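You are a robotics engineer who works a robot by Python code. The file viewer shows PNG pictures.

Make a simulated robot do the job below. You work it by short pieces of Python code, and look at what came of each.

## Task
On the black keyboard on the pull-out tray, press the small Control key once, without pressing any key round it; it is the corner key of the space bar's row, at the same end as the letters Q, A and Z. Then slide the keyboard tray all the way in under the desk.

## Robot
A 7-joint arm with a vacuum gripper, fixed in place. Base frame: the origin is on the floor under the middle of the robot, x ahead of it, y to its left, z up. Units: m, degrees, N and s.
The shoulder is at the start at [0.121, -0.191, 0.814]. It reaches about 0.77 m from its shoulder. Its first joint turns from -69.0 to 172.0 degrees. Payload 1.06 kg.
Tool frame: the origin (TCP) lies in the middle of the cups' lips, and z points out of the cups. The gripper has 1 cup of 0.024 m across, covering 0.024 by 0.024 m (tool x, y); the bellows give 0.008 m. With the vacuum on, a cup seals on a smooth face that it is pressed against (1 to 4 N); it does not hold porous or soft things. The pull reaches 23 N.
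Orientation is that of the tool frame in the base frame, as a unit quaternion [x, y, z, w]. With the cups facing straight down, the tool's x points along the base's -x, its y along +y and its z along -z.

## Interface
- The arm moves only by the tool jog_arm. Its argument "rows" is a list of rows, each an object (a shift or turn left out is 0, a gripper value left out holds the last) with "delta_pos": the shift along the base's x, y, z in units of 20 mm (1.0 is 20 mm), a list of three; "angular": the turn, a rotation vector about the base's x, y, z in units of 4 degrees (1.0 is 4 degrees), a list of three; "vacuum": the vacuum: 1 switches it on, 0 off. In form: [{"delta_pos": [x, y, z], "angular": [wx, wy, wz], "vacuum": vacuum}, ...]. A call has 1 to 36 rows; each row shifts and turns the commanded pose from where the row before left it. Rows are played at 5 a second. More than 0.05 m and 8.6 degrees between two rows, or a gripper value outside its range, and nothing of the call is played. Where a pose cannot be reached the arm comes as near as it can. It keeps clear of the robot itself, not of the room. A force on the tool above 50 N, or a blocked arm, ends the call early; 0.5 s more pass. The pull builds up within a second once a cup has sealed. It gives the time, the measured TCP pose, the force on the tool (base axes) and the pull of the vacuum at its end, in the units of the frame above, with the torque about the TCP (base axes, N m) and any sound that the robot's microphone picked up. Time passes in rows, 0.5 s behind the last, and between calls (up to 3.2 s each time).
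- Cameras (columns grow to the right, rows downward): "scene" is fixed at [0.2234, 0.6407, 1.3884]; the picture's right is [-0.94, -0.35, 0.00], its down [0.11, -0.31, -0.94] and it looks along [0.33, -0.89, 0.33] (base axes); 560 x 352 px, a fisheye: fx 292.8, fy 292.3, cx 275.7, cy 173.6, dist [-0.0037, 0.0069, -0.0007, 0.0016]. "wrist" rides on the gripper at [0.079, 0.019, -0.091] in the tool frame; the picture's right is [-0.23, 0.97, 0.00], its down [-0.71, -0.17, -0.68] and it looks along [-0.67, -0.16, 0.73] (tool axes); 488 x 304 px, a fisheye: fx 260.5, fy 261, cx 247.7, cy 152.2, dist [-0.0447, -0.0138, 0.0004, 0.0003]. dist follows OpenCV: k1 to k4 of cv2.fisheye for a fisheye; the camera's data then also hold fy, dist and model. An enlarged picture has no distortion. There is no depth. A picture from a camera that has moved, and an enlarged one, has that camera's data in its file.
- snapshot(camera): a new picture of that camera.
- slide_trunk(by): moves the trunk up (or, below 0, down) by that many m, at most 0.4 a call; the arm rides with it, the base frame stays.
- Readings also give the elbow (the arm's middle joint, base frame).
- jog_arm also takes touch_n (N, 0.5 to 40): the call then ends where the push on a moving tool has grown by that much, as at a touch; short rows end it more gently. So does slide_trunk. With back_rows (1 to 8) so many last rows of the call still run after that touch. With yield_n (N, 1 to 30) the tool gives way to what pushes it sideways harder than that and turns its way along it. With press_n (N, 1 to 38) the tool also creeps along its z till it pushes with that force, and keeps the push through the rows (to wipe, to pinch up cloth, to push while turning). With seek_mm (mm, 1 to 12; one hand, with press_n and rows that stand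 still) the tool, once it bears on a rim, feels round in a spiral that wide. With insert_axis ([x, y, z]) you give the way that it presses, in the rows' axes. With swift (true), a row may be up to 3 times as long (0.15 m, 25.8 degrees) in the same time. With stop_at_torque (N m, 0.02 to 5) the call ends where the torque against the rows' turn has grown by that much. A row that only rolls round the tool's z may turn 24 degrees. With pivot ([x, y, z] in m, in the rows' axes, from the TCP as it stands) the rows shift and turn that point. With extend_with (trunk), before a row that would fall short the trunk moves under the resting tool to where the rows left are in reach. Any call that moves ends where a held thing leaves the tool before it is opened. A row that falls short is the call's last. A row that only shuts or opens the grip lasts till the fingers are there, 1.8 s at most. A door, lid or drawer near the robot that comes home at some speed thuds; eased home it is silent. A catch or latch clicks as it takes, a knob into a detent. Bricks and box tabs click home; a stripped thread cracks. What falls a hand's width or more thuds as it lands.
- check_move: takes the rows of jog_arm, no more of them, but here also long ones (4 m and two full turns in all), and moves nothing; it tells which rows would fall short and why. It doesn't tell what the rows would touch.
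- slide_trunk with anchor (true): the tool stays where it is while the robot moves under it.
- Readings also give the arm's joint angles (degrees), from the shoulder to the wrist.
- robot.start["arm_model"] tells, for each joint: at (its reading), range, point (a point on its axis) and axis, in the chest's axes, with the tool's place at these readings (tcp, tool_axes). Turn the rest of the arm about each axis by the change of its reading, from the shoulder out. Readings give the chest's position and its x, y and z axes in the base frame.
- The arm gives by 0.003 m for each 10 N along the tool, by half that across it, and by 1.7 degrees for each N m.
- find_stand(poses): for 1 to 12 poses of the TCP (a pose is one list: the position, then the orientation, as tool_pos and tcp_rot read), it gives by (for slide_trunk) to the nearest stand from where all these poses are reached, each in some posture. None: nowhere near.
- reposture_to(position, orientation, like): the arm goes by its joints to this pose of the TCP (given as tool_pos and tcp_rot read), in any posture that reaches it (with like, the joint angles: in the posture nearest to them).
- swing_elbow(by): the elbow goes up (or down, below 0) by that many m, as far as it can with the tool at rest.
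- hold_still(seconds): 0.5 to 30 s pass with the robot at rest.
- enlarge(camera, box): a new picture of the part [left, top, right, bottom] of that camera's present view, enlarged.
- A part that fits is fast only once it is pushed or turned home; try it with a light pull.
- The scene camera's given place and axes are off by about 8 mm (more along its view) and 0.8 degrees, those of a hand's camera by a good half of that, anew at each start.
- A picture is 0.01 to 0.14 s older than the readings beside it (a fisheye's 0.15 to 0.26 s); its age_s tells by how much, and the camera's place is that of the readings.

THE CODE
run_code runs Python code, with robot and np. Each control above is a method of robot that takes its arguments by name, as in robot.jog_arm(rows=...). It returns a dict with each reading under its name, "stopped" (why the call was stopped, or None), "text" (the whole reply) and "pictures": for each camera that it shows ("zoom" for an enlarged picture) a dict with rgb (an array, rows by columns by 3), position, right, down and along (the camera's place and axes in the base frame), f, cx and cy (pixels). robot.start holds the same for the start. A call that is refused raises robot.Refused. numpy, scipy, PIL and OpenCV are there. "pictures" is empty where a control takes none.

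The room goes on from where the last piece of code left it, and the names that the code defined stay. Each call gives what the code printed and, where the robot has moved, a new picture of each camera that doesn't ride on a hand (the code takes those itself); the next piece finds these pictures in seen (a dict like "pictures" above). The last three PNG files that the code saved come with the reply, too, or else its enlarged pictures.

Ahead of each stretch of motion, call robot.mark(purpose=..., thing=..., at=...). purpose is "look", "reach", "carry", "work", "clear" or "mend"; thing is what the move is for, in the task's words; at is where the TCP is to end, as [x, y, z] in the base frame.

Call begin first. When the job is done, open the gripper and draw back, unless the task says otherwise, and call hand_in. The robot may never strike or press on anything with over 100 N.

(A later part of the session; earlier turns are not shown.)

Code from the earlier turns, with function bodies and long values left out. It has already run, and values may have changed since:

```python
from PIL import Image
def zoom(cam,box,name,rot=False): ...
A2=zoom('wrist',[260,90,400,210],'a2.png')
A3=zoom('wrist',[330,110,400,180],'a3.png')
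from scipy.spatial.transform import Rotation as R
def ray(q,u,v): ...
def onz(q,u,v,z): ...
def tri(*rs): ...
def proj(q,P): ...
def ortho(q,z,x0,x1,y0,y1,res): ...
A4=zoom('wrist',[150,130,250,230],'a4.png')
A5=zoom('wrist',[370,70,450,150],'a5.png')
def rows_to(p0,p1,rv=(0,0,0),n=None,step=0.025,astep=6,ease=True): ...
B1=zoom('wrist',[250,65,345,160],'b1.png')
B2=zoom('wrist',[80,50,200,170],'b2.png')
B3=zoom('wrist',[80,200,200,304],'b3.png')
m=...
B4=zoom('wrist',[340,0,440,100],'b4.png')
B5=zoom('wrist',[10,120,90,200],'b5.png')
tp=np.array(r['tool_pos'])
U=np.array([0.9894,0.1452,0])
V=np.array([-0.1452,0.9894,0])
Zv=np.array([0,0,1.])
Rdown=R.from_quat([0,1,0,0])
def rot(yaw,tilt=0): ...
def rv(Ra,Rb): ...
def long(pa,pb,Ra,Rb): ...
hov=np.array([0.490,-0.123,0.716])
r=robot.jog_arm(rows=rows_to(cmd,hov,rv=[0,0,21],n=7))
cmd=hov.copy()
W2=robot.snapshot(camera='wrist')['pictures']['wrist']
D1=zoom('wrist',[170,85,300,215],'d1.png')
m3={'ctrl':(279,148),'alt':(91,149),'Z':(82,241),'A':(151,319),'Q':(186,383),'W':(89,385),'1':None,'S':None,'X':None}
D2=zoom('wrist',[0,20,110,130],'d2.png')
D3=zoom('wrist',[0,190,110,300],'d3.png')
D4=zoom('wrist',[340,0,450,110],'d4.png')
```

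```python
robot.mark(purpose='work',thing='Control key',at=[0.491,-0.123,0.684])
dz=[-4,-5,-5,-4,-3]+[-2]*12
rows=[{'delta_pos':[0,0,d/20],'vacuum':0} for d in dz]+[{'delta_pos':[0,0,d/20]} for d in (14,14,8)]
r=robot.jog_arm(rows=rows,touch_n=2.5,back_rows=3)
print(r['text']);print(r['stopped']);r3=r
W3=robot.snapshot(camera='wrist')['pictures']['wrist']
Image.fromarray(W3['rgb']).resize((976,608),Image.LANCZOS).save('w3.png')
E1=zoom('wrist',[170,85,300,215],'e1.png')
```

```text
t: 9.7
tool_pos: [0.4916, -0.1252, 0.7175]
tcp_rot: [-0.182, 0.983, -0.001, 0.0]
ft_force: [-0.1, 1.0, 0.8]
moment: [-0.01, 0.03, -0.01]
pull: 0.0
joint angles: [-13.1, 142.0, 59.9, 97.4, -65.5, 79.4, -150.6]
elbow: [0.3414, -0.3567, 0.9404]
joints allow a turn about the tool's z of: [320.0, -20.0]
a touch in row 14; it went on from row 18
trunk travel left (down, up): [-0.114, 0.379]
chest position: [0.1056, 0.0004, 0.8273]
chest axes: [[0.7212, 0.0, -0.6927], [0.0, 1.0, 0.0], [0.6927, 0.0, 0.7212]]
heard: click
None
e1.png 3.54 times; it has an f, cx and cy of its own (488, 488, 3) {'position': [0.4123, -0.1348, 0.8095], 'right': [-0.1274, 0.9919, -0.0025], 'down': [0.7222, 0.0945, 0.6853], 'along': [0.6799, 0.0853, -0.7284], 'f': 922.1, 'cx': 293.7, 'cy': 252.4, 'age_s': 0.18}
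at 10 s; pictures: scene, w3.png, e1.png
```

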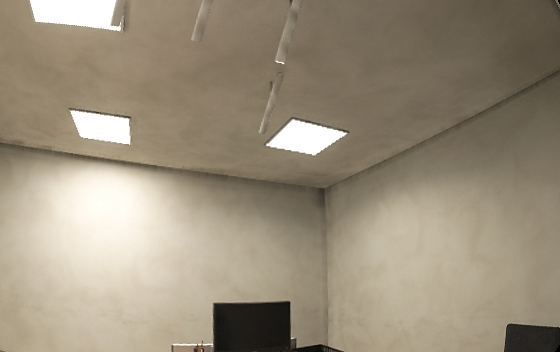

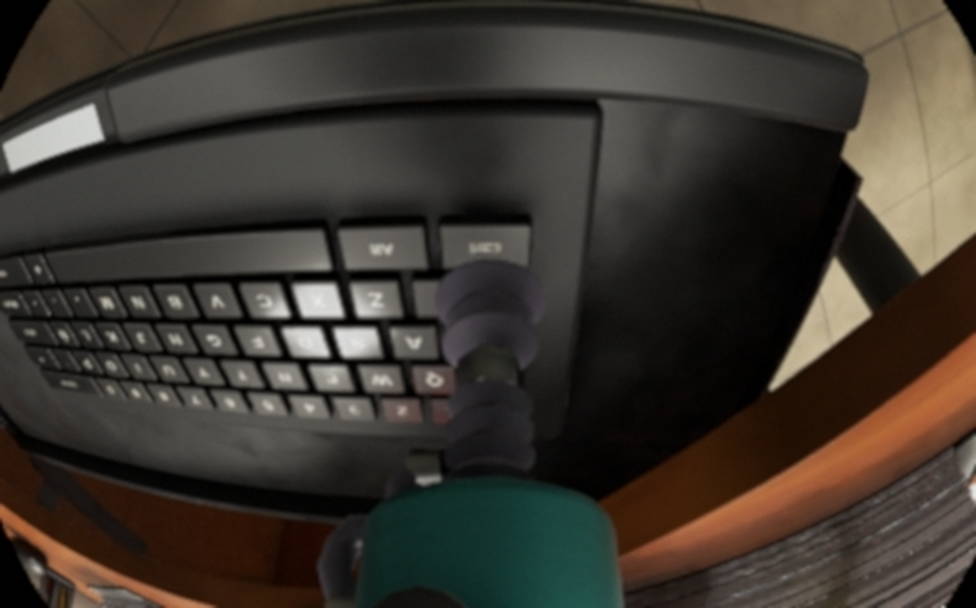

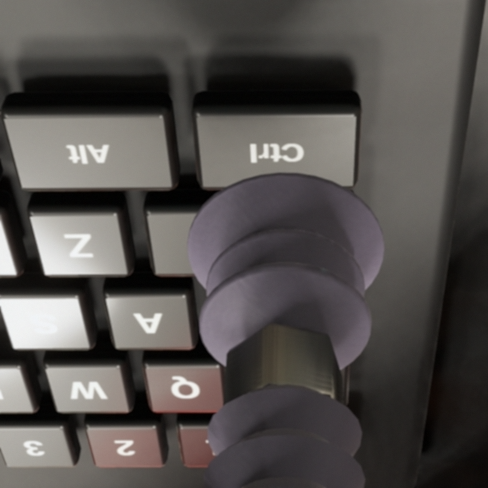

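```python
def uvz(P): return np.array([P@U,P@V,P[2]])
def show(n,*rs):
    x,e=tri(*rs);print(n,x,'uvz',uvz(x),np.round(e,4))
show('board bottom L',ray(A5,264,177),ray(B4,238,97))
show('board top L',ray(A5,275,186),ray(B4,253,100),ray(D4,322,197))
show('pad front L',ray(A5,271,207),ray(B4,246,128),ray(D4,326,216))
show('pad rear L',ray(A5,265,244),ray(B4,236,207),ray(D4,268,318))
show('side L',ray(A5,285,261),ray(B4,271,244),ray(D4,270,382))
show('board bottom R',ray(A4,86,158),ray(B5,178,212))
show('board top R',ray(A4,82,172),ray(B5,162,225))
show('lip front R',ray(A4,98,190),ray(B5,160,238))
show('lip rear R',ray(A4,110,207),ray(B5,200,262))
show('side R',ray(A4,116,243),ray(B5,224,293))
show('rail R',ray(A4,239,389),ray(B5,428,418),ray(B3,95,116),ray(D3,26,22))
show('back R',ray(B3,218,180),ray(D3,146,70))
show('rail end',ray(B3,251,241),ray(D3,160,114))
show('label',ray(A2,47,215),ray(B2,182,261),ray(D2,103,376))
show('label',ray(A2,153,185),ray(B2,351,193),ray(D2,243,375))
show('pad R rear',ray(A2,178,199),ray(B2,408,224),ray(D2,282,410))
show('pad R front',ray(A2,171,178),ray(B2,368,168),ray(D2,253,364))
for uv in [(0,265),(100,275),(200,281),(300,282),(352,280)]: print('desk top edge',uvz(onz(B3,*uv,0.75)))
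for uv in [(0,133),(100,144),(200,150),(300,152),(400,149),(428,147)]: print('desk top edge D',uvz(onz(D3,*uv,0.75)))
for uv in [(0,98),(100,113),(200,123),(300,126),(400,122)]: print('desk low edge D',uvz(onz(D3,*uv,0.725)))
for n,q in (('a',A2),('b',A4),('c',B5)):
    g=(255*(q['rgb']/255.)**0.5).astype(np.uint8)
    box={'a':(0,110,240,270),'b':(60,60,300,260),'c':(140,120,380,320)}[n]
    im=Image.fromarray(g).crop(box);im.resize((im.width*4,im.height*4),Image.BICUBIC).save(n+'g.png')
```

```text
board bottom L [ 0.4186 -0.0155  0.6614] uvz [ 0.4119 -0.0761  0.6614] [0.0004 0.0004]
board top L [ 0.4171 -0.0179  0.6728] uvz [ 0.4101 -0.0783  0.6728] [0.0001 0.0011 0.0011]
pad front L [ 0.42   -0.0256  0.6855] uvz [ 0.4118 -0.0863  0.6855] [0.0003 0.0017 0.0014]
pad rear L [ 0.4397 -0.0236  0.6871] uvz [ 0.4316 -0.0872  0.6871] [0.0001 0.0014 0.0013]
side L [ 0.4546 -0.0085  0.6843] uvz [ 0.4486 -0.0744  0.6843] [0.0002 0.001  0.0011]
board bottom R [ 0.4954 -0.5716  0.6603] uvz [ 0.4072 -0.6374  0.6603] [0.0001 0.0001]
board top R [ 0.4954 -0.5711  0.6697] uvz [ 0.4072 -0.6369  0.6697] [0. 0.]
lip front R [ 0.4964 -0.5604  0.6813] uvz [ 0.4098 -0.6266  0.6813] [0.0008 0.0008]
lip rear R [ 0.5152 -0.5648  0.6768] uvz [ 0.4277 -0.6336  0.6768] [0.001 0.001]
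side R [ 0.5351 -0.5704  0.6807] uvz [ 0.4466 -0.642   0.6807] [0.0004 0.0004]
rail R [ 0.6609 -0.5565  0.6856] uvz [ 0.5731 -0.6465  0.6856] [0.0012 0.0013 0.001  0.0013]
back R [ 0.7527 -0.5323  0.6896] uvz [ 0.6674 -0.6359  0.6896] [0.0018 0.0018]
rail end [ 0.7812 -0.5073  0.7246] uvz [ 0.6992 -0.6154  0.7246] [0.0003 0.0003]
label [ 0.4673 -0.3215  0.6823] uvz [ 0.4156 -0.386   0.6823] [0.0009 0.0012 0.0014]
label [ 0.4581 -0.2554  0.6829] uvz [ 0.4162 -0.3192  0.6829] [0.0012 0.001  0.0015]
pad R rear [ 0.4707 -0.2418  0.6862] uvz [ 0.4306 -0.3076  0.6862] [0.0007 0.0012 0.001 ]
pad R front [ 0.4513 -0.2449  0.6867] uvz [ 0.411  -0.3078  0.6867] [0.0019 0.0009 0.0014]
desk top edge [ 0.619  -0.7353  0.75  ]
desk top edge [ 0.6571 -0.6919  0.75  ]
desk top edge [ 0.6914 -0.6389  0.75  ]
desk top edge [ 0.7183 -0.5767  0.75  ]
desk top edge [ 0.728  -0.5409  0.75  ]
desk top edge D [ 0.6616 -0.7038  0.75  ]
desk top edge D [ 0.7106 -0.6664  0.75  ]
desk top edge D [ 0.7439 -0.5866  0.75  ]
desk top edge D [ 0.7566 -0.4755  0.75  ]
desk top edge D [ 0.7392 -0.347   0.75  ]
desk top edge D [ 0.7282 -0.3112  0.75  ]
desk low edge D [ 0.6435 -0.7165  0.725 ]
desk low edge D [ 0.6927 -0.6767  0.725 ]
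desk low edge D [ 0.7341 -0.6021  0.725 ]
desk low edge D [ 0.7489 -0.4875  0.725 ]
desk low edge D [ 0.7317 -0.3538  0.725 ]
at 10 s; pictures: ag.png, bg.png, cg.png
```

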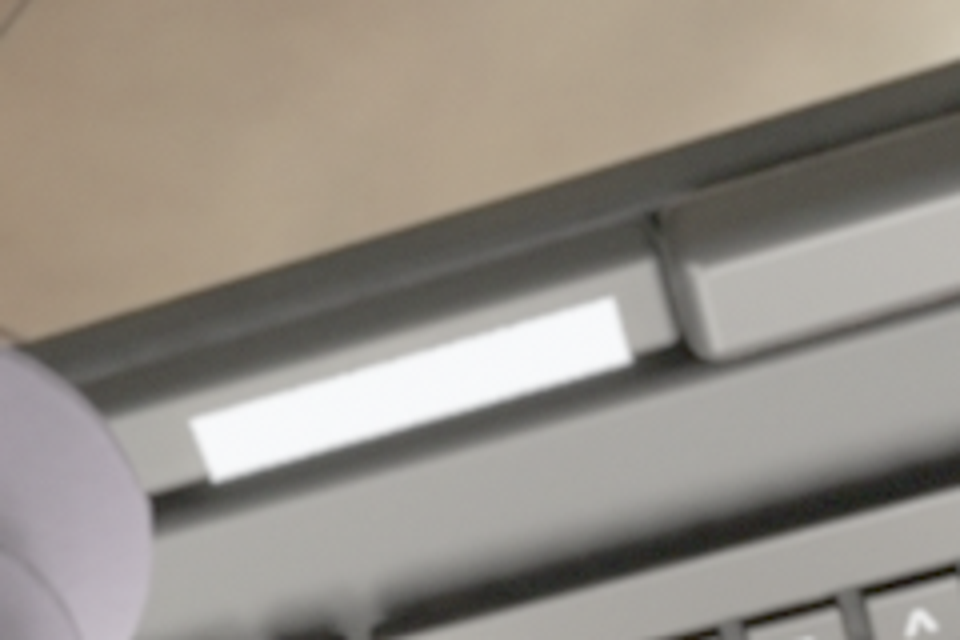

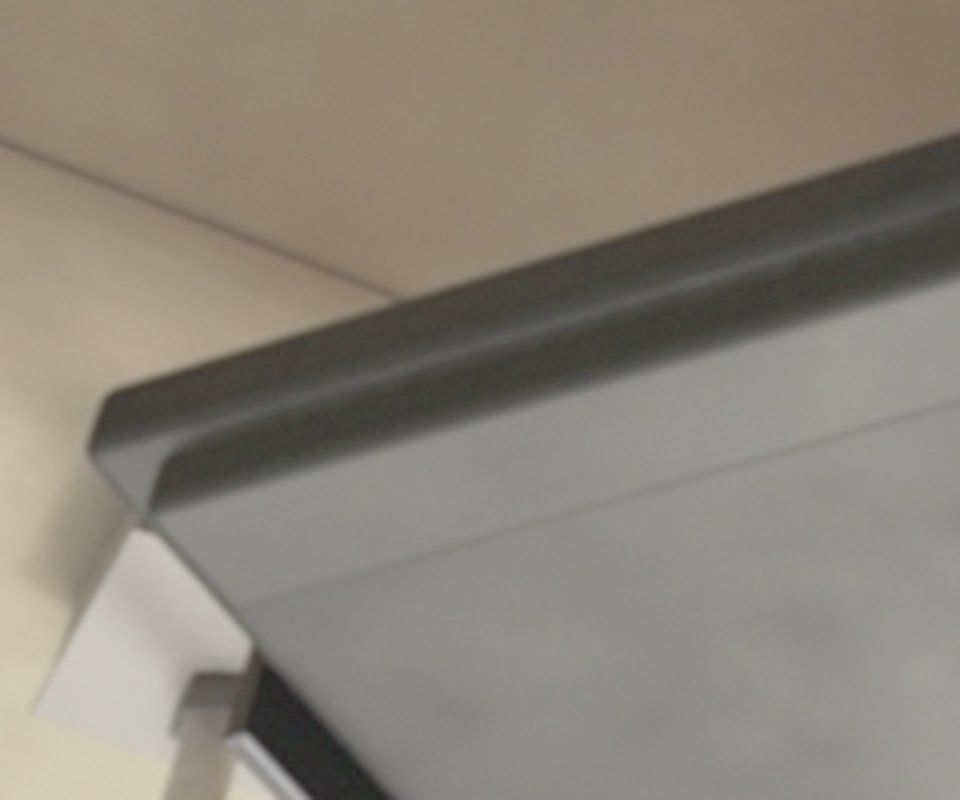

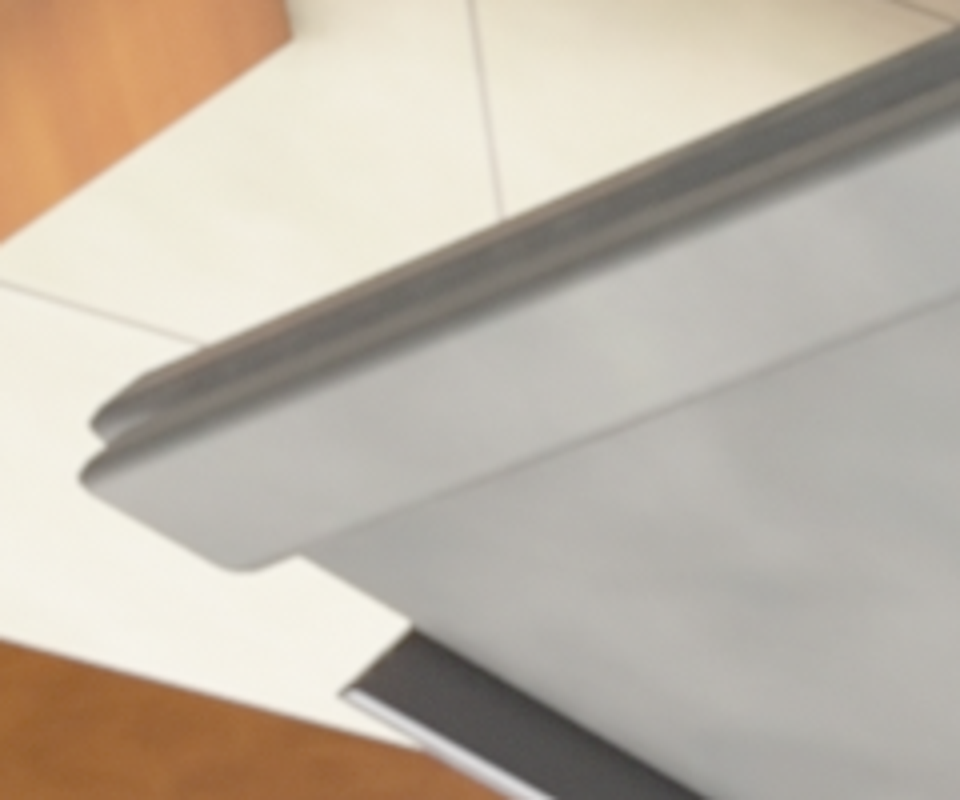

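```python
def xyz(u,v,z): return u*U+v*V+z*Zv
def path_rows(P,Ra,Rb,n):
    t=np.linspace(0,1,n+1);s=3*t**2-2*t**3
    pts=[(1-a)**3*P[0]+3*a*(1-a)**2*P[1]+3*a*a*(1-a)*P[2]+a**3*P[3] for a in s]
    w=rv(Ra,Rb)
    return [{'delta_pos':((pts[i+1]-pts[i])/0.02).tolist(),'angular':(w*(s[i+1]-s[i])/4).tolist()} for i in range(n)],pts
S=np.array([np.cos(np.radians(8)),np.sin(np.radians(8)),0])
cur=np.array(r['tool_pos']);Rc=R.from_quat(r['tcp_rot'])
pre=xyz(0.388,-0.365,0.663)
for yaw,tilt in ((21,75),(15,75),(15,70)):
    rows,pts=path_rows([cur,xyz(0.43,-0.28,0.735),xyz(0.365,-0.365,0.715),pre],Rc,rot(yaw,tilt),16)
    print(yaw,tilt,robot.check_move(rows=rows+rows_to(pre,pre+S*0.34,n=17,ease=False))['text'])
print(np.array([uvz(p) for p in pts]),pre)
```

```text
21 75 every row is in reach
15 75 every row is in reach
15 70 every row is in reach
[[ 0.4682 -0.1953  0.7175]
 [ 0.4669 -0.1981  0.7181]
 [ 0.4631 -0.2062  0.7195]
 [ 0.457  -0.2187  0.7214]
 [ 0.4488 -0.2347  0.723 ]
 [ 0.4387 -0.2532  0.7237]
 [ 0.4275 -0.2731  0.723 ]
 [ 0.416  -0.2931  0.7206]
 [ 0.4051 -0.3119  0.7163]
 [ 0.3959 -0.3285  0.7102]
 [ 0.389  -0.3422  0.7026]
 [ 0.3848 -0.3523  0.6939]
 [ 0.3832 -0.3591  0.685 ]
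 [ 0.3838 -0.3629  0.6766]
 [ 0.3855 -0.3645  0.6695]
 [ 0.3873 -0.365   0.6647]
 [ 0.388  -0.365   0.663 ]] [ 0.4369 -0.3048  0.663 ]
at 10 s; pictures: scene
```

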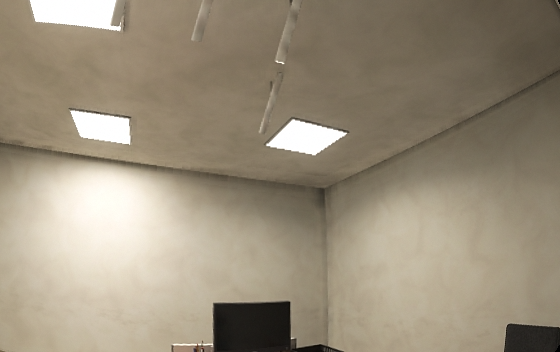

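```python
rows,pts=path_rows([cur,xyz(0.43,-0.28,0.735),xyz(0.365,-0.365,0.715),pre],Rc,rot(19,73),16)
robot.mark(purpose='reach',thing='keyboard tray',at=pre.tolist())
r=robot.jog_arm(rows=rows);print(r['text']);r4=r
print(uvz(np.array(r['tool_pos'])))
W4=robot.snapshot(camera='wrist')['pictures']['wrist']
Image.fromarray(W4['rgb']).resize((976,608),Image.LANCZOS).save('w4.png')
F1=zoom('wrist',[170,85,320,235],'f1.png')
print(proj(F1,[xyz(0.409,v,z) for v in(-0.395,-0.335) for z in (0.66,0.672,0.682)]))
```

```text
t: 13.3
tool_pos: [0.4355, -0.3043, 0.6642]
tcp_rot: [-0.134, 0.792, -0.009, 0.596]
ft_force: [0.8, 0.2, 0.3]
moment: [0.02, 0.0, 0.02]
pull: 0.1
joint angles: [-11.8, 56.9, 50.4, 139.0, -135.7, 27.1, -162.8]
elbow: [0.0092, -0.4565, 0.7163]
joints allow a turn about the tool's z of: [360.0, -40.0]
trunk travel left (down, up): [-0.114, 0.379]
chest position: [0.1056, 0.0004, 0.8274]
chest axes: [[0.7213, 0.0, -0.6926], [0.0, 1.0, 0.0], [0.6926, 0.0, 0.7213]]
[ 0.3867 -0.3643  0.6642]
f1.png 3.02 times; it has an f, cx and cy of its own (488, 488, 3) {'position': [0.326, -0.3163, 0.6133], 'right': [-0.134, 0.9897, 0.0522], 'down': [-0.4331, -0.1058, 0.8952], 'along': [0.8914, 0.0973, 0.4427], 'f': 786.4, 'cx': 253.2, 'cy': 216.9, 'age_s': 0.186}
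[[ 80.9742 130.0934]
 [ 90.6306 191.2135]
 [ 98.1557 238.8441]
 [418.8228 114.604 ]
 [416.1293 177.1424]
 [414.0322 225.8327]]
at 13 s; pictures: scene, w4.png, f1.png
```

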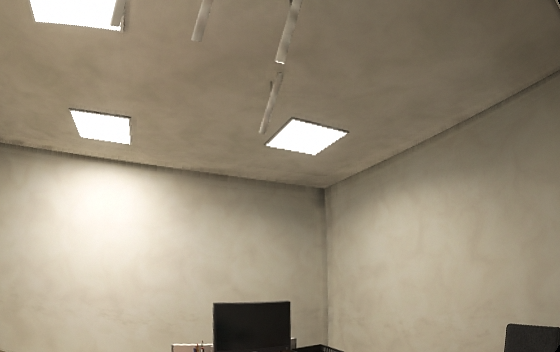

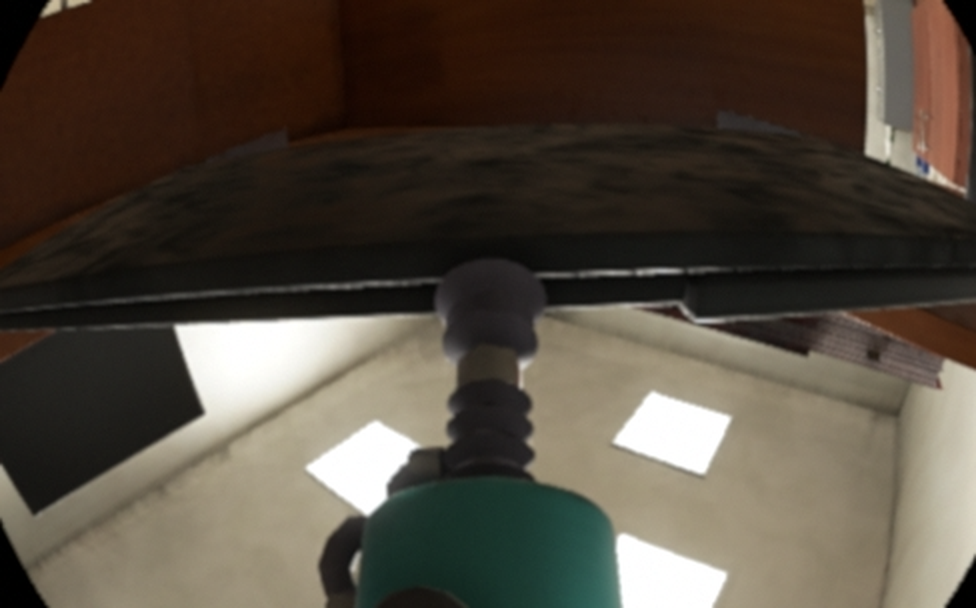

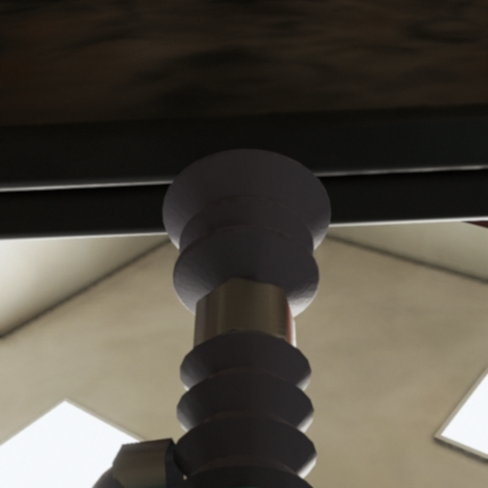

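```python
def onv(q,u_,v_,vv):
    o,d=ray(q,u_,v_);return o+d*(vv-o@V)/(d@V)
print(uvz(onv(W4,287/2,130/2,-0.644)),uvz(onv(W4,717/2,112/2,-0.072)))
def bright(q,name,g=0.5): Image.fromarray((255*(q['rgb']/255.)**g).astype(np.uint8)).rotate(180).resize((q['rgb'].shape[1]*2,q['rgb'].shape[0]*2),Image.BICUBIC).save(name)
F2=zoom('wrist',[70,30,170,130],'f2.png');bright(F2,'f2.png')
F3=zoom('wrist',[330,15,430,115],'f3.png');bright(F3,'f3.png')
```

```text
[ 0.9218 -0.644   0.6648] [ 0.9438 -0.072   0.6689]
f2.png 2.87 times; it has an f, cx and cy of its own (488, 488, 3) {'position': [0.326, -0.3163, 0.6133], 'right': [-0.134, 0.9897, 0.0522], 'down': [-0.4331, -0.1058, 0.8952], 'along': [0.8914, 0.0973, 0.4427], 'f': 747.4, 'cx': 719.1, 'cy': 523.5, 'age_s': 0.186}
f3.png 2.62 times; it has an f, cx and cy of its own (488, 488, 3) {'position': [0.326, -0.3163, 0.6133], 'right': [-0.134, 0.9897, 0.0522], 'down': [-0.4331, -0.1058, 0.8952], 'along': [0.8914, 0.0973, 0.4427], 'f': 682.0, 'cx': -226.1, 'cy': 563.1, 'age_s': 0.186}
at 13 s; pictures: f2.png, f3.png
```

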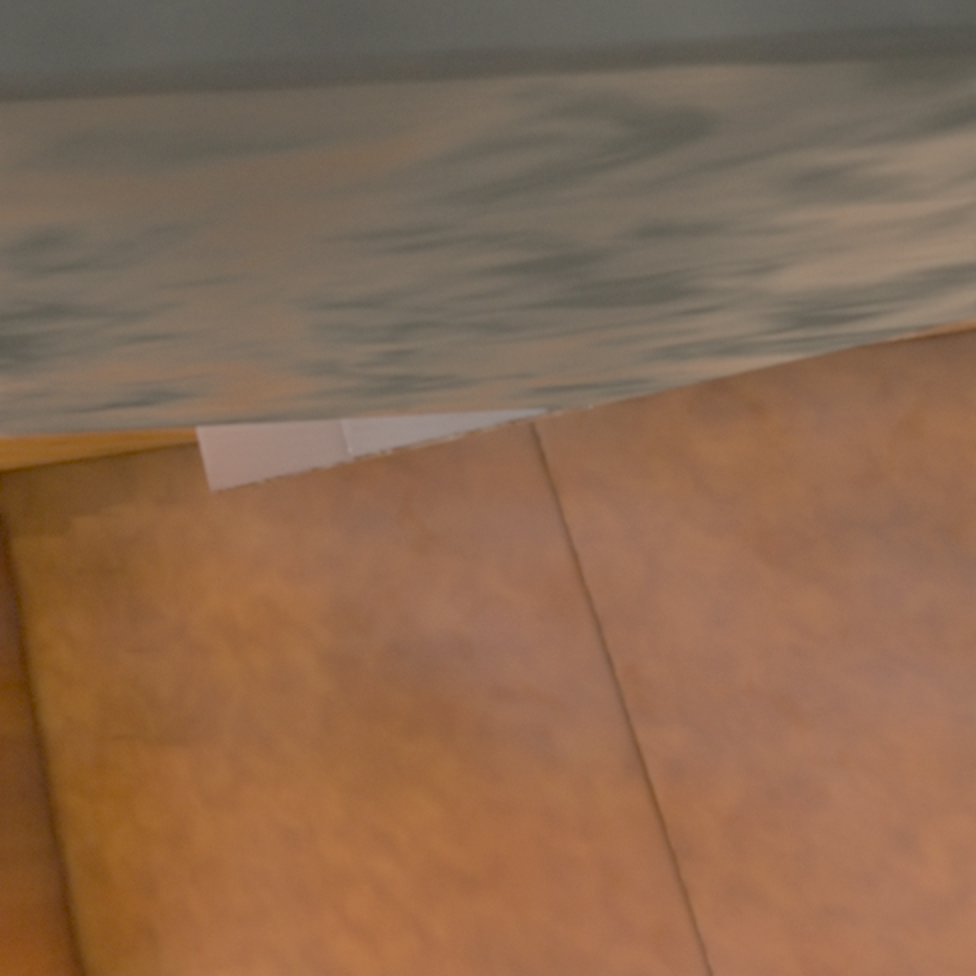

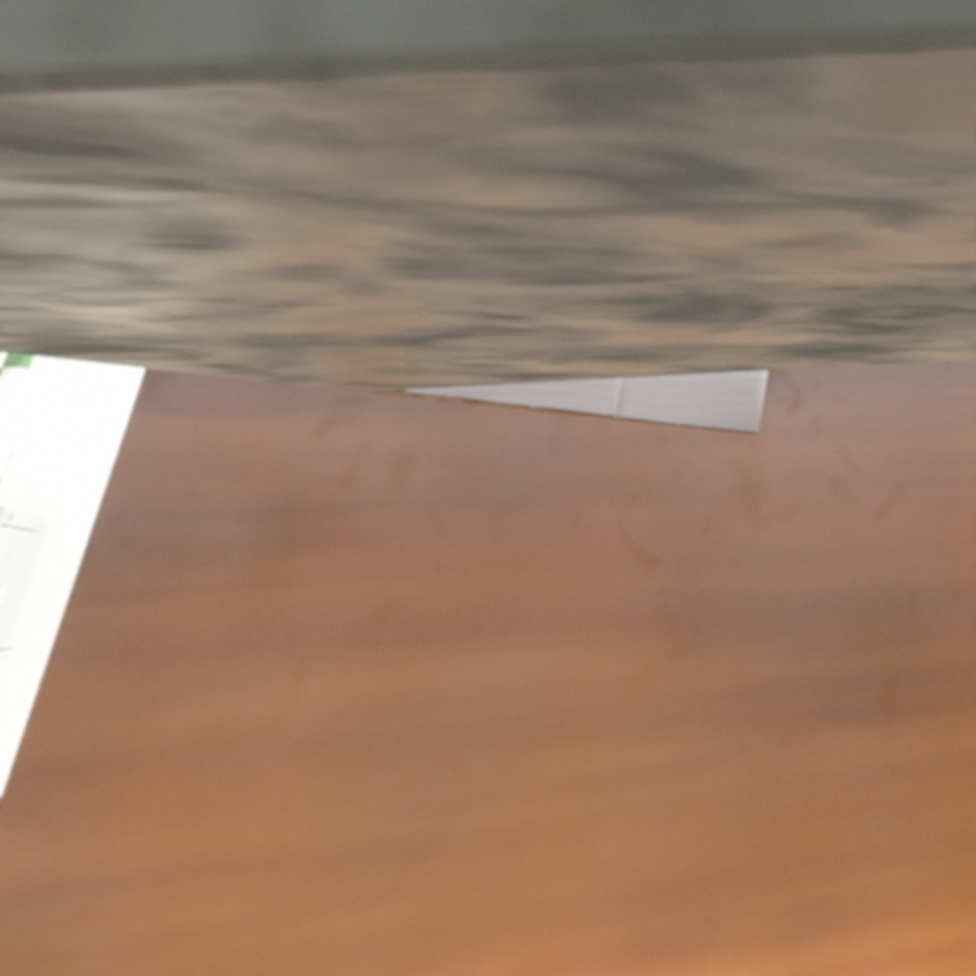

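```python
cur=np.array(r['tool_pos'])
robot.mark(purpose='work',thing='keyboard tray',at=(cur+S*0.275).tolist())
r=robot.jog_arm(rows=rows_to(cur,cur+S*0.235,n=24,ease=False),touch_n=22);print(r['text']);r5=r
print(uvz(np.array(r['tool_pos'])))
W5=robot.snapshot(camera='wrist')['pictures']['wrist']
bright(W5,'w5.png',0.6)
```

```text
t: 23.2
tool_pos: [0.668, -0.2723, 0.6639]
tcp_rot: [-0.134, 0.792, -0.01, 0.595]
ft_force: [-4.1, -0.7, -1.0]
moment: [0.04, -0.05, 0.0]
pull: 0.0
joint angles: [83.4, 57.6, -34.1, 97.3, -142.1, 33.3, -161.3]
elbow: [0.2511, -0.4387, 0.6984]
joints allow a turn about the tool's z of: [360.0, -60.0]
trunk travel left (down, up): [-0.114, 0.379]
chest position: [0.1053, -0.001, 0.8288]
chest axes: [[0.7219, 0.0, -0.692], [0.0, 1.0, 0.0], [0.692, 0.0, 0.7219]]
[ 0.6214 -0.3664  0.6639]
at 23 s; pictures: scene, w5.png
```

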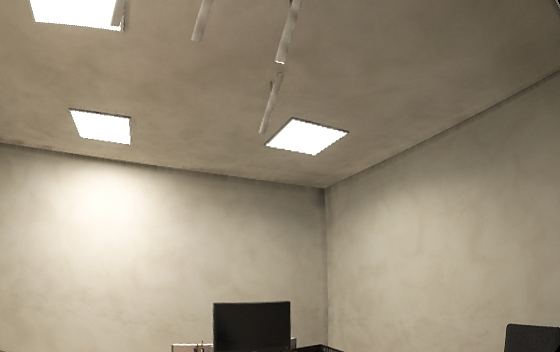

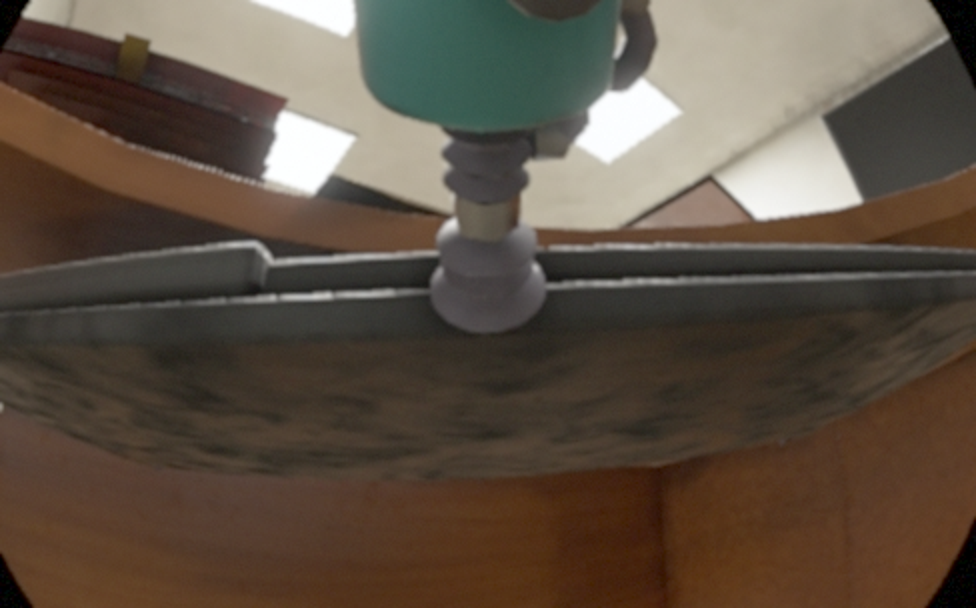

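```python
cur=np.array(r['tool_pos'])
robot.mark(purpose='work',thing='keyboard tray',at=(cur+S*0.045).tolist())
r=robot.jog_arm(rows=rows_to(cur,cur+S*0.09,n=30,ease=False),touch_n=13);print(r['text']);r6=r
print(uvz(np.array(r['tool_pos'])))
W6=robot.snapshot(camera='wrist')['pictures']['wrist']
bright(W6,'w6.png',0.6)
```

```text
t: 27.1
tool_pos: [0.7091, -0.2659, 0.6623]
tcp_rot: [-0.134, 0.791, -0.01, 0.596]
ft_force: [-5.5, -0.9, -0.7]
moment: [0.03, -0.02, 0.0]
pull: 0.0
joint angles: [98.0, 54.8, -49.9, 86.4, -140.6, 28.4, -159.3]
elbow: [0.2888, -0.4261, 0.7174]
joints allow a turn about the tool's z of: [360.0, -70.0]
trunk travel left (down, up): [-0.113, 0.379]
chest position: [0.1059, -0.0002, 0.8284]
chest axes: [[0.7214, 0.0, -0.6925], [0.0, 1.0, 0.0], [0.6925, 0.0, 0.7214]]
stopped in row 17: the force on the tool changed by as much as was asked; the commanded pose now lies on the row's line, as far along as the tool got
[ 0.663  -0.366   0.6623]
at 27 s; pictures: scene, w6.png
```

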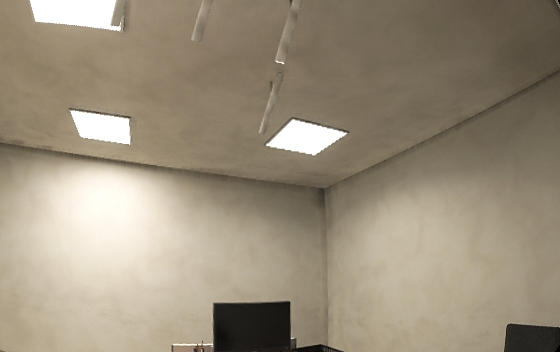

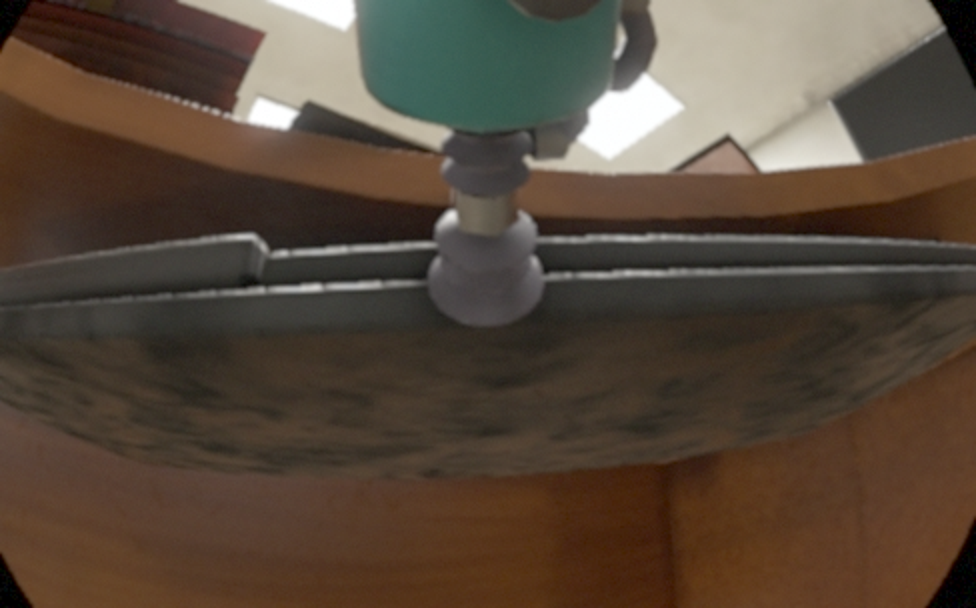

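```python
print(proj(W6,[xyz(0.93,-0.644,0.666),xyz(0.93,-0.072,0.666),xyz(0.697,-0.644,0.666),xyz(0.697,-0.072,0.666)]))
G1=zoom('wrist',[170,85,320,235],'g1.png')
for (a,b),n in zip(proj(W6,[xyz(0.93,-0.644,0.666),xyz(0.93,-0.072,0.666)]),('g2','g3')):
    a=min(max(a,31),457)
    globals()[n.upper()]=zoom('wrist',[int(a-30),int(b-30),int(a+30),int(b+30)],n+'.png');bright(globals()[n.upper()],n+'.png')
```

```text
[[ 88.6823  90.5305]
 [419.5528  77.3072]
 [ -5.7625 149.5797]
 [515.0504 128.8448]]
g1.png 3.02 times; it has an f, cx and cy of its own (488, 488, 3) {'position': [0.5993, -0.2785, 0.6101], 'right': [-0.1351, 0.9896, 0.0495], 'down': [-0.4333, -0.1039, 0.8952], 'along': [0.891, 0.0995, 0.4429], 'f': 786.4, 'cx': 253.2, 'cy': 216.9, 'age_s': 0.175}
g2.png 4.15 times; it has an f, cx and cy of its own (488, 488, 3) {'position': [0.5993, -0.2785, 0.6101], 'right': [-0.1351, 0.9896, 0.0495], 'down': [-0.4333, -0.1039, 0.8952], 'along': [0.891, 0.0995, 0.4429], 'f': 1080.3, 'cx': 1087.6, 'cy': 581.8, 'age_s': 0.175}
g3.png 3.55 times; it has an f, cx and cy of its own (488, 488, 3) {'position': [0.5993, -0.2785, 0.6101], 'right': [-0.1351, 0.9896, 0.0495], 'down': [-0.4333, -0.1039, 0.8952], 'along': [0.891, 0.0995, 0.4429], 'f': 924.9, 'cx': -576.1, 'cy': 613.2, 'age_s': 0.175}
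at 27 s; pictures: g1.png, g2.png, g3.png
```

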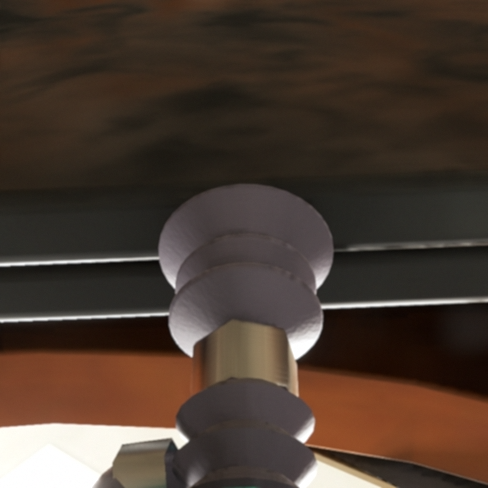

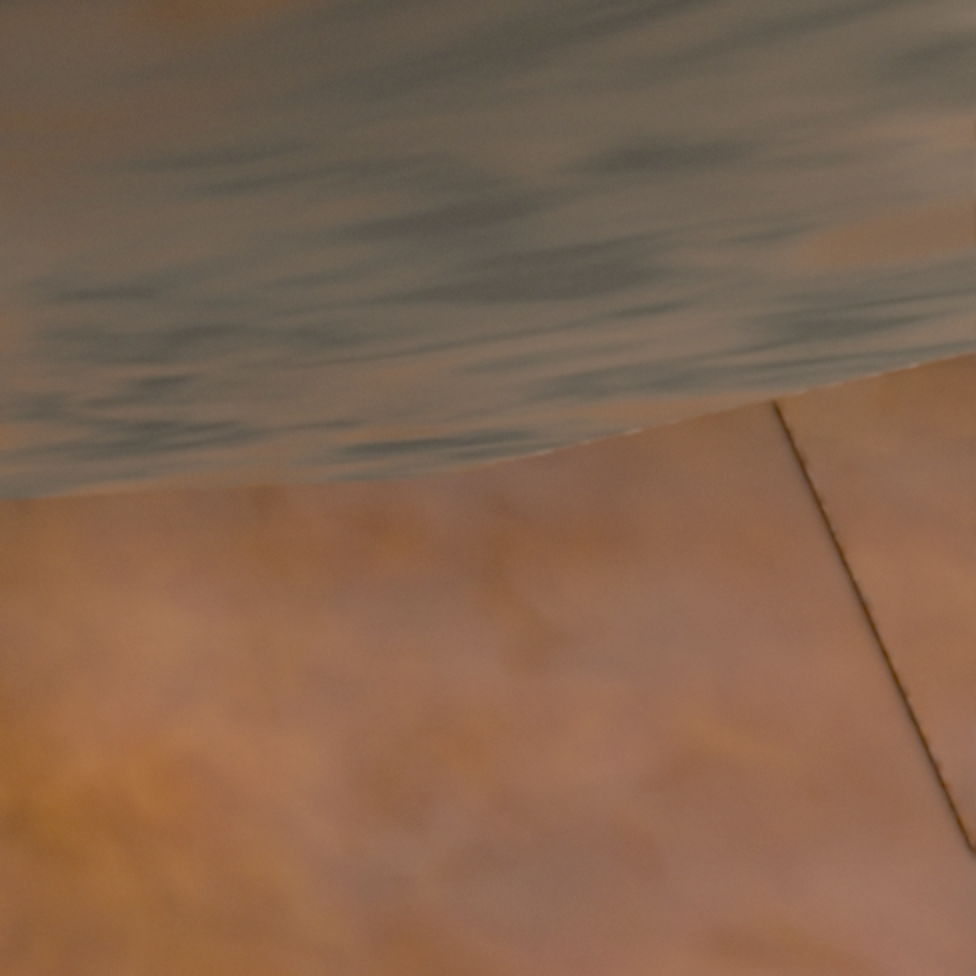

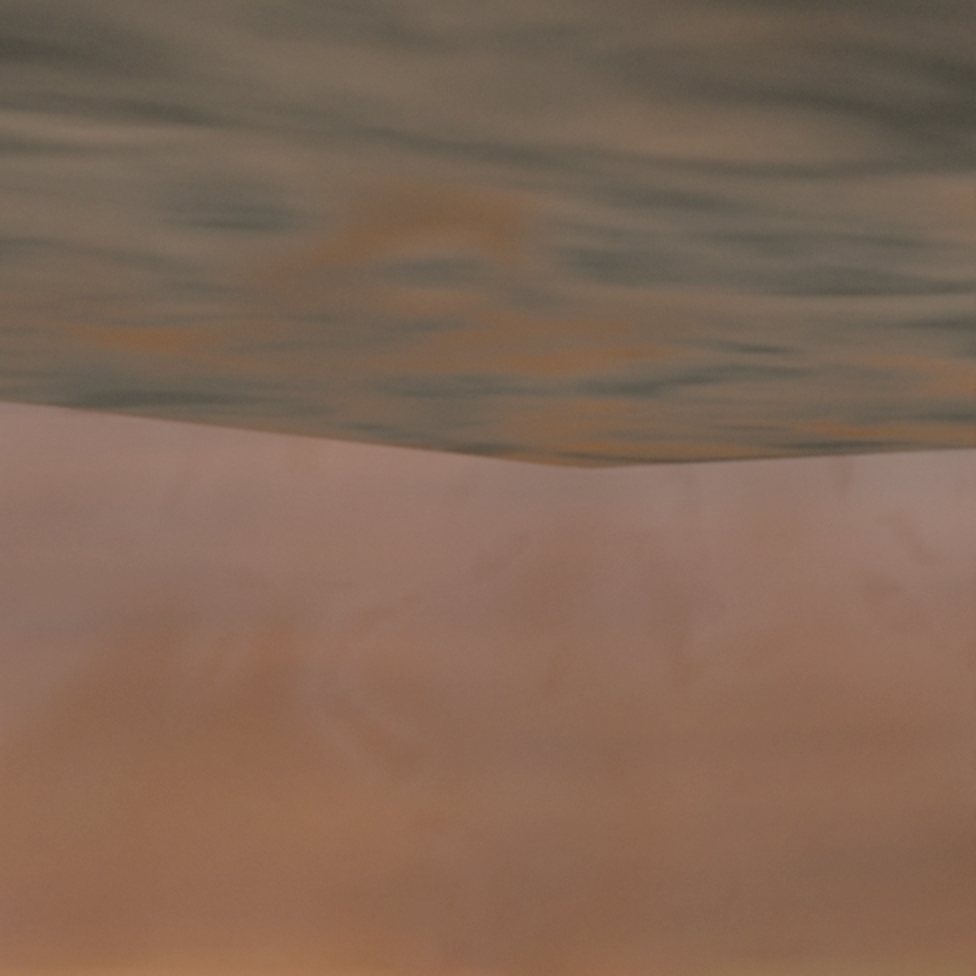

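```python
cur=np.array(r['tool_pos']);Rc=R.from_quat(r['tcp_rot'])
end=cur-S*0.16+Zv*0.09
rows,pts=path_rows([cur,cur-S*0.06,cur-S*0.12+Zv*0.04,end],Rc,rot(19,62),11)
c=robot.check_move(rows=rows)['text'];print(c)
if c.startswith('every'):
    robot.mark(purpose='clear',thing='keyboard tray',at=end.tolist())
    r=robot.jog_arm(rows=rows);print(r['text'])
    W7=robot.snapshot(camera='wrist')['pictures']['wrist']
    bright(W7,'w7.png',0.7)
    for (a,b),n in zip(proj(W7,[xyz(0.68,-0.644,0.68),xyz(0.68,-0.072,0.68)]),('h2','h3')):
        a=min(max(a,26),462)
        globals()[n.upper()]=zoom('wrist',[int(a-25),int(b-25),int(a+25),int(b+25)],n+'.png');bright(globals()[n.upper()],n+'.png')
```

```text
every row is in reach
t: 29.7
tool_pos: [0.5517, -0.2878, 0.752]
tcp_rot: [-0.14, 0.845, -0.014, 0.516]
ft_force: [0.3, 0.4, 0.2]
moment: [0.02, 0.0, 0.01]
pull: 0.0
joint angles: [98.6, 83.1, -41.0, 120.0, -119.1, 49.9, -154.7]
elbow: [0.1811, -0.4891, 0.8017]
joints allow a turn about the tool's z of: [360.0, -10.0]
trunk travel left (down, up): [-0.113, 0.379]
chest position: [0.1062, -0.0002, 0.8283]
chest axes: [[0.7212, 0.0, -0.6928], [0.0, 1.0, 0.0], [0.6928, 0.0, 0.7212]]
h2.png 3.59 times; it has an f, cx and cy of its own (488, 488, 3) {'position': [0.4323, -0.2998, 0.7233], 'right': [-0.114, 0.9927, 0.0394], 'down': [-0.2573, -0.0678, 0.9639], 'along': [0.9595, 0.0997, 0.2632], 'f': 936.2, 'cx': 1201.4, 'cy': 639.1, 'age_s': 0.177}
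h3.png 2.82 times; it has an f, cx and cy of its own (488, 488, 3) {'position': [0.4323, -0.2998, 0.7233], 'right': [-0.114, 0.9927, 0.0394], 'down': [-0.2573, -0.0678, 0.9639], 'along': [0.9595, 0.0997, 0.2632], 'f': 733.7, 'cx': -637.0, 'cy': 640.8, 'age_s': 0.177}
at 30 s; pictures: scene, w7.png, h2.png, h3.png
```

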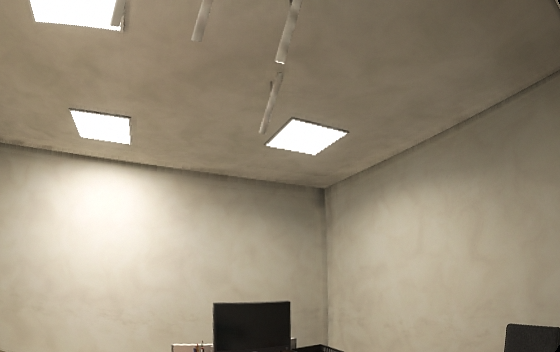

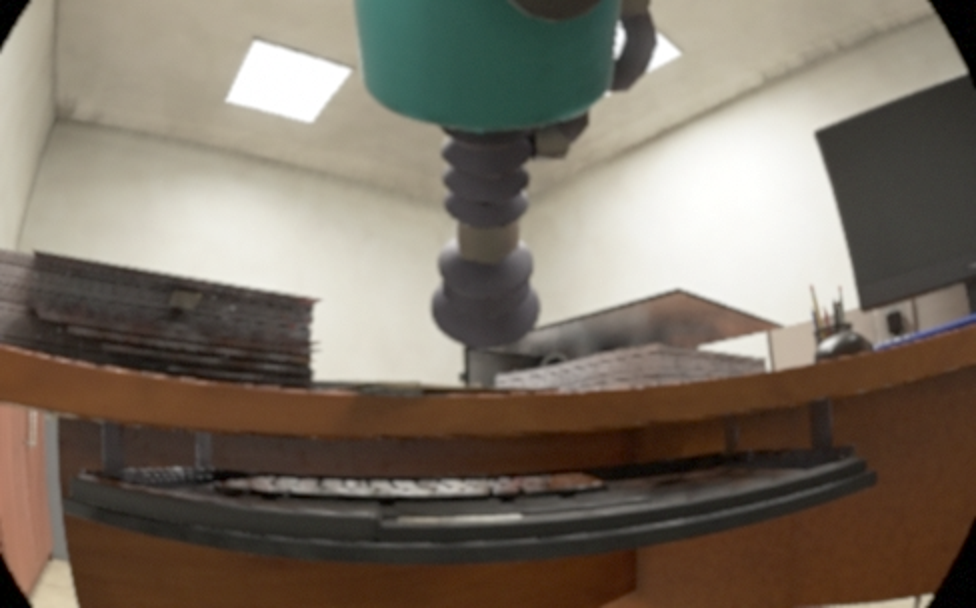

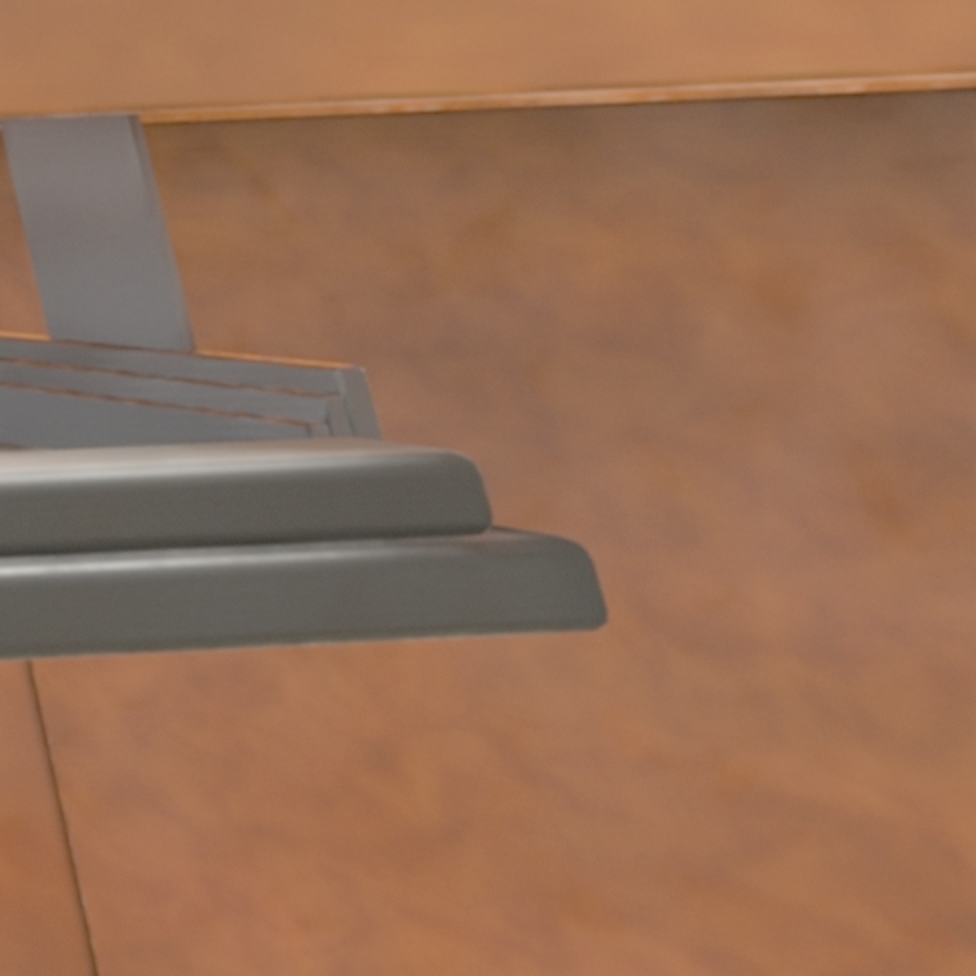

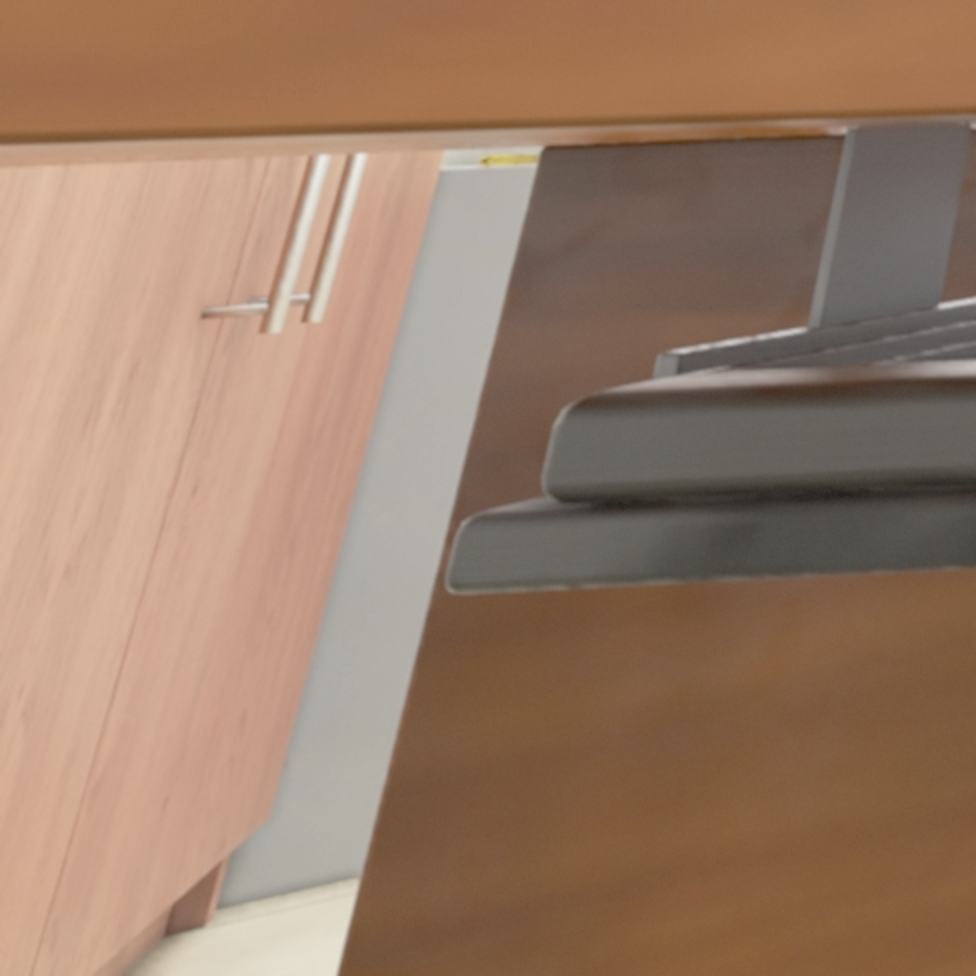

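Request:
hand_in()

```text
Handed in.
```

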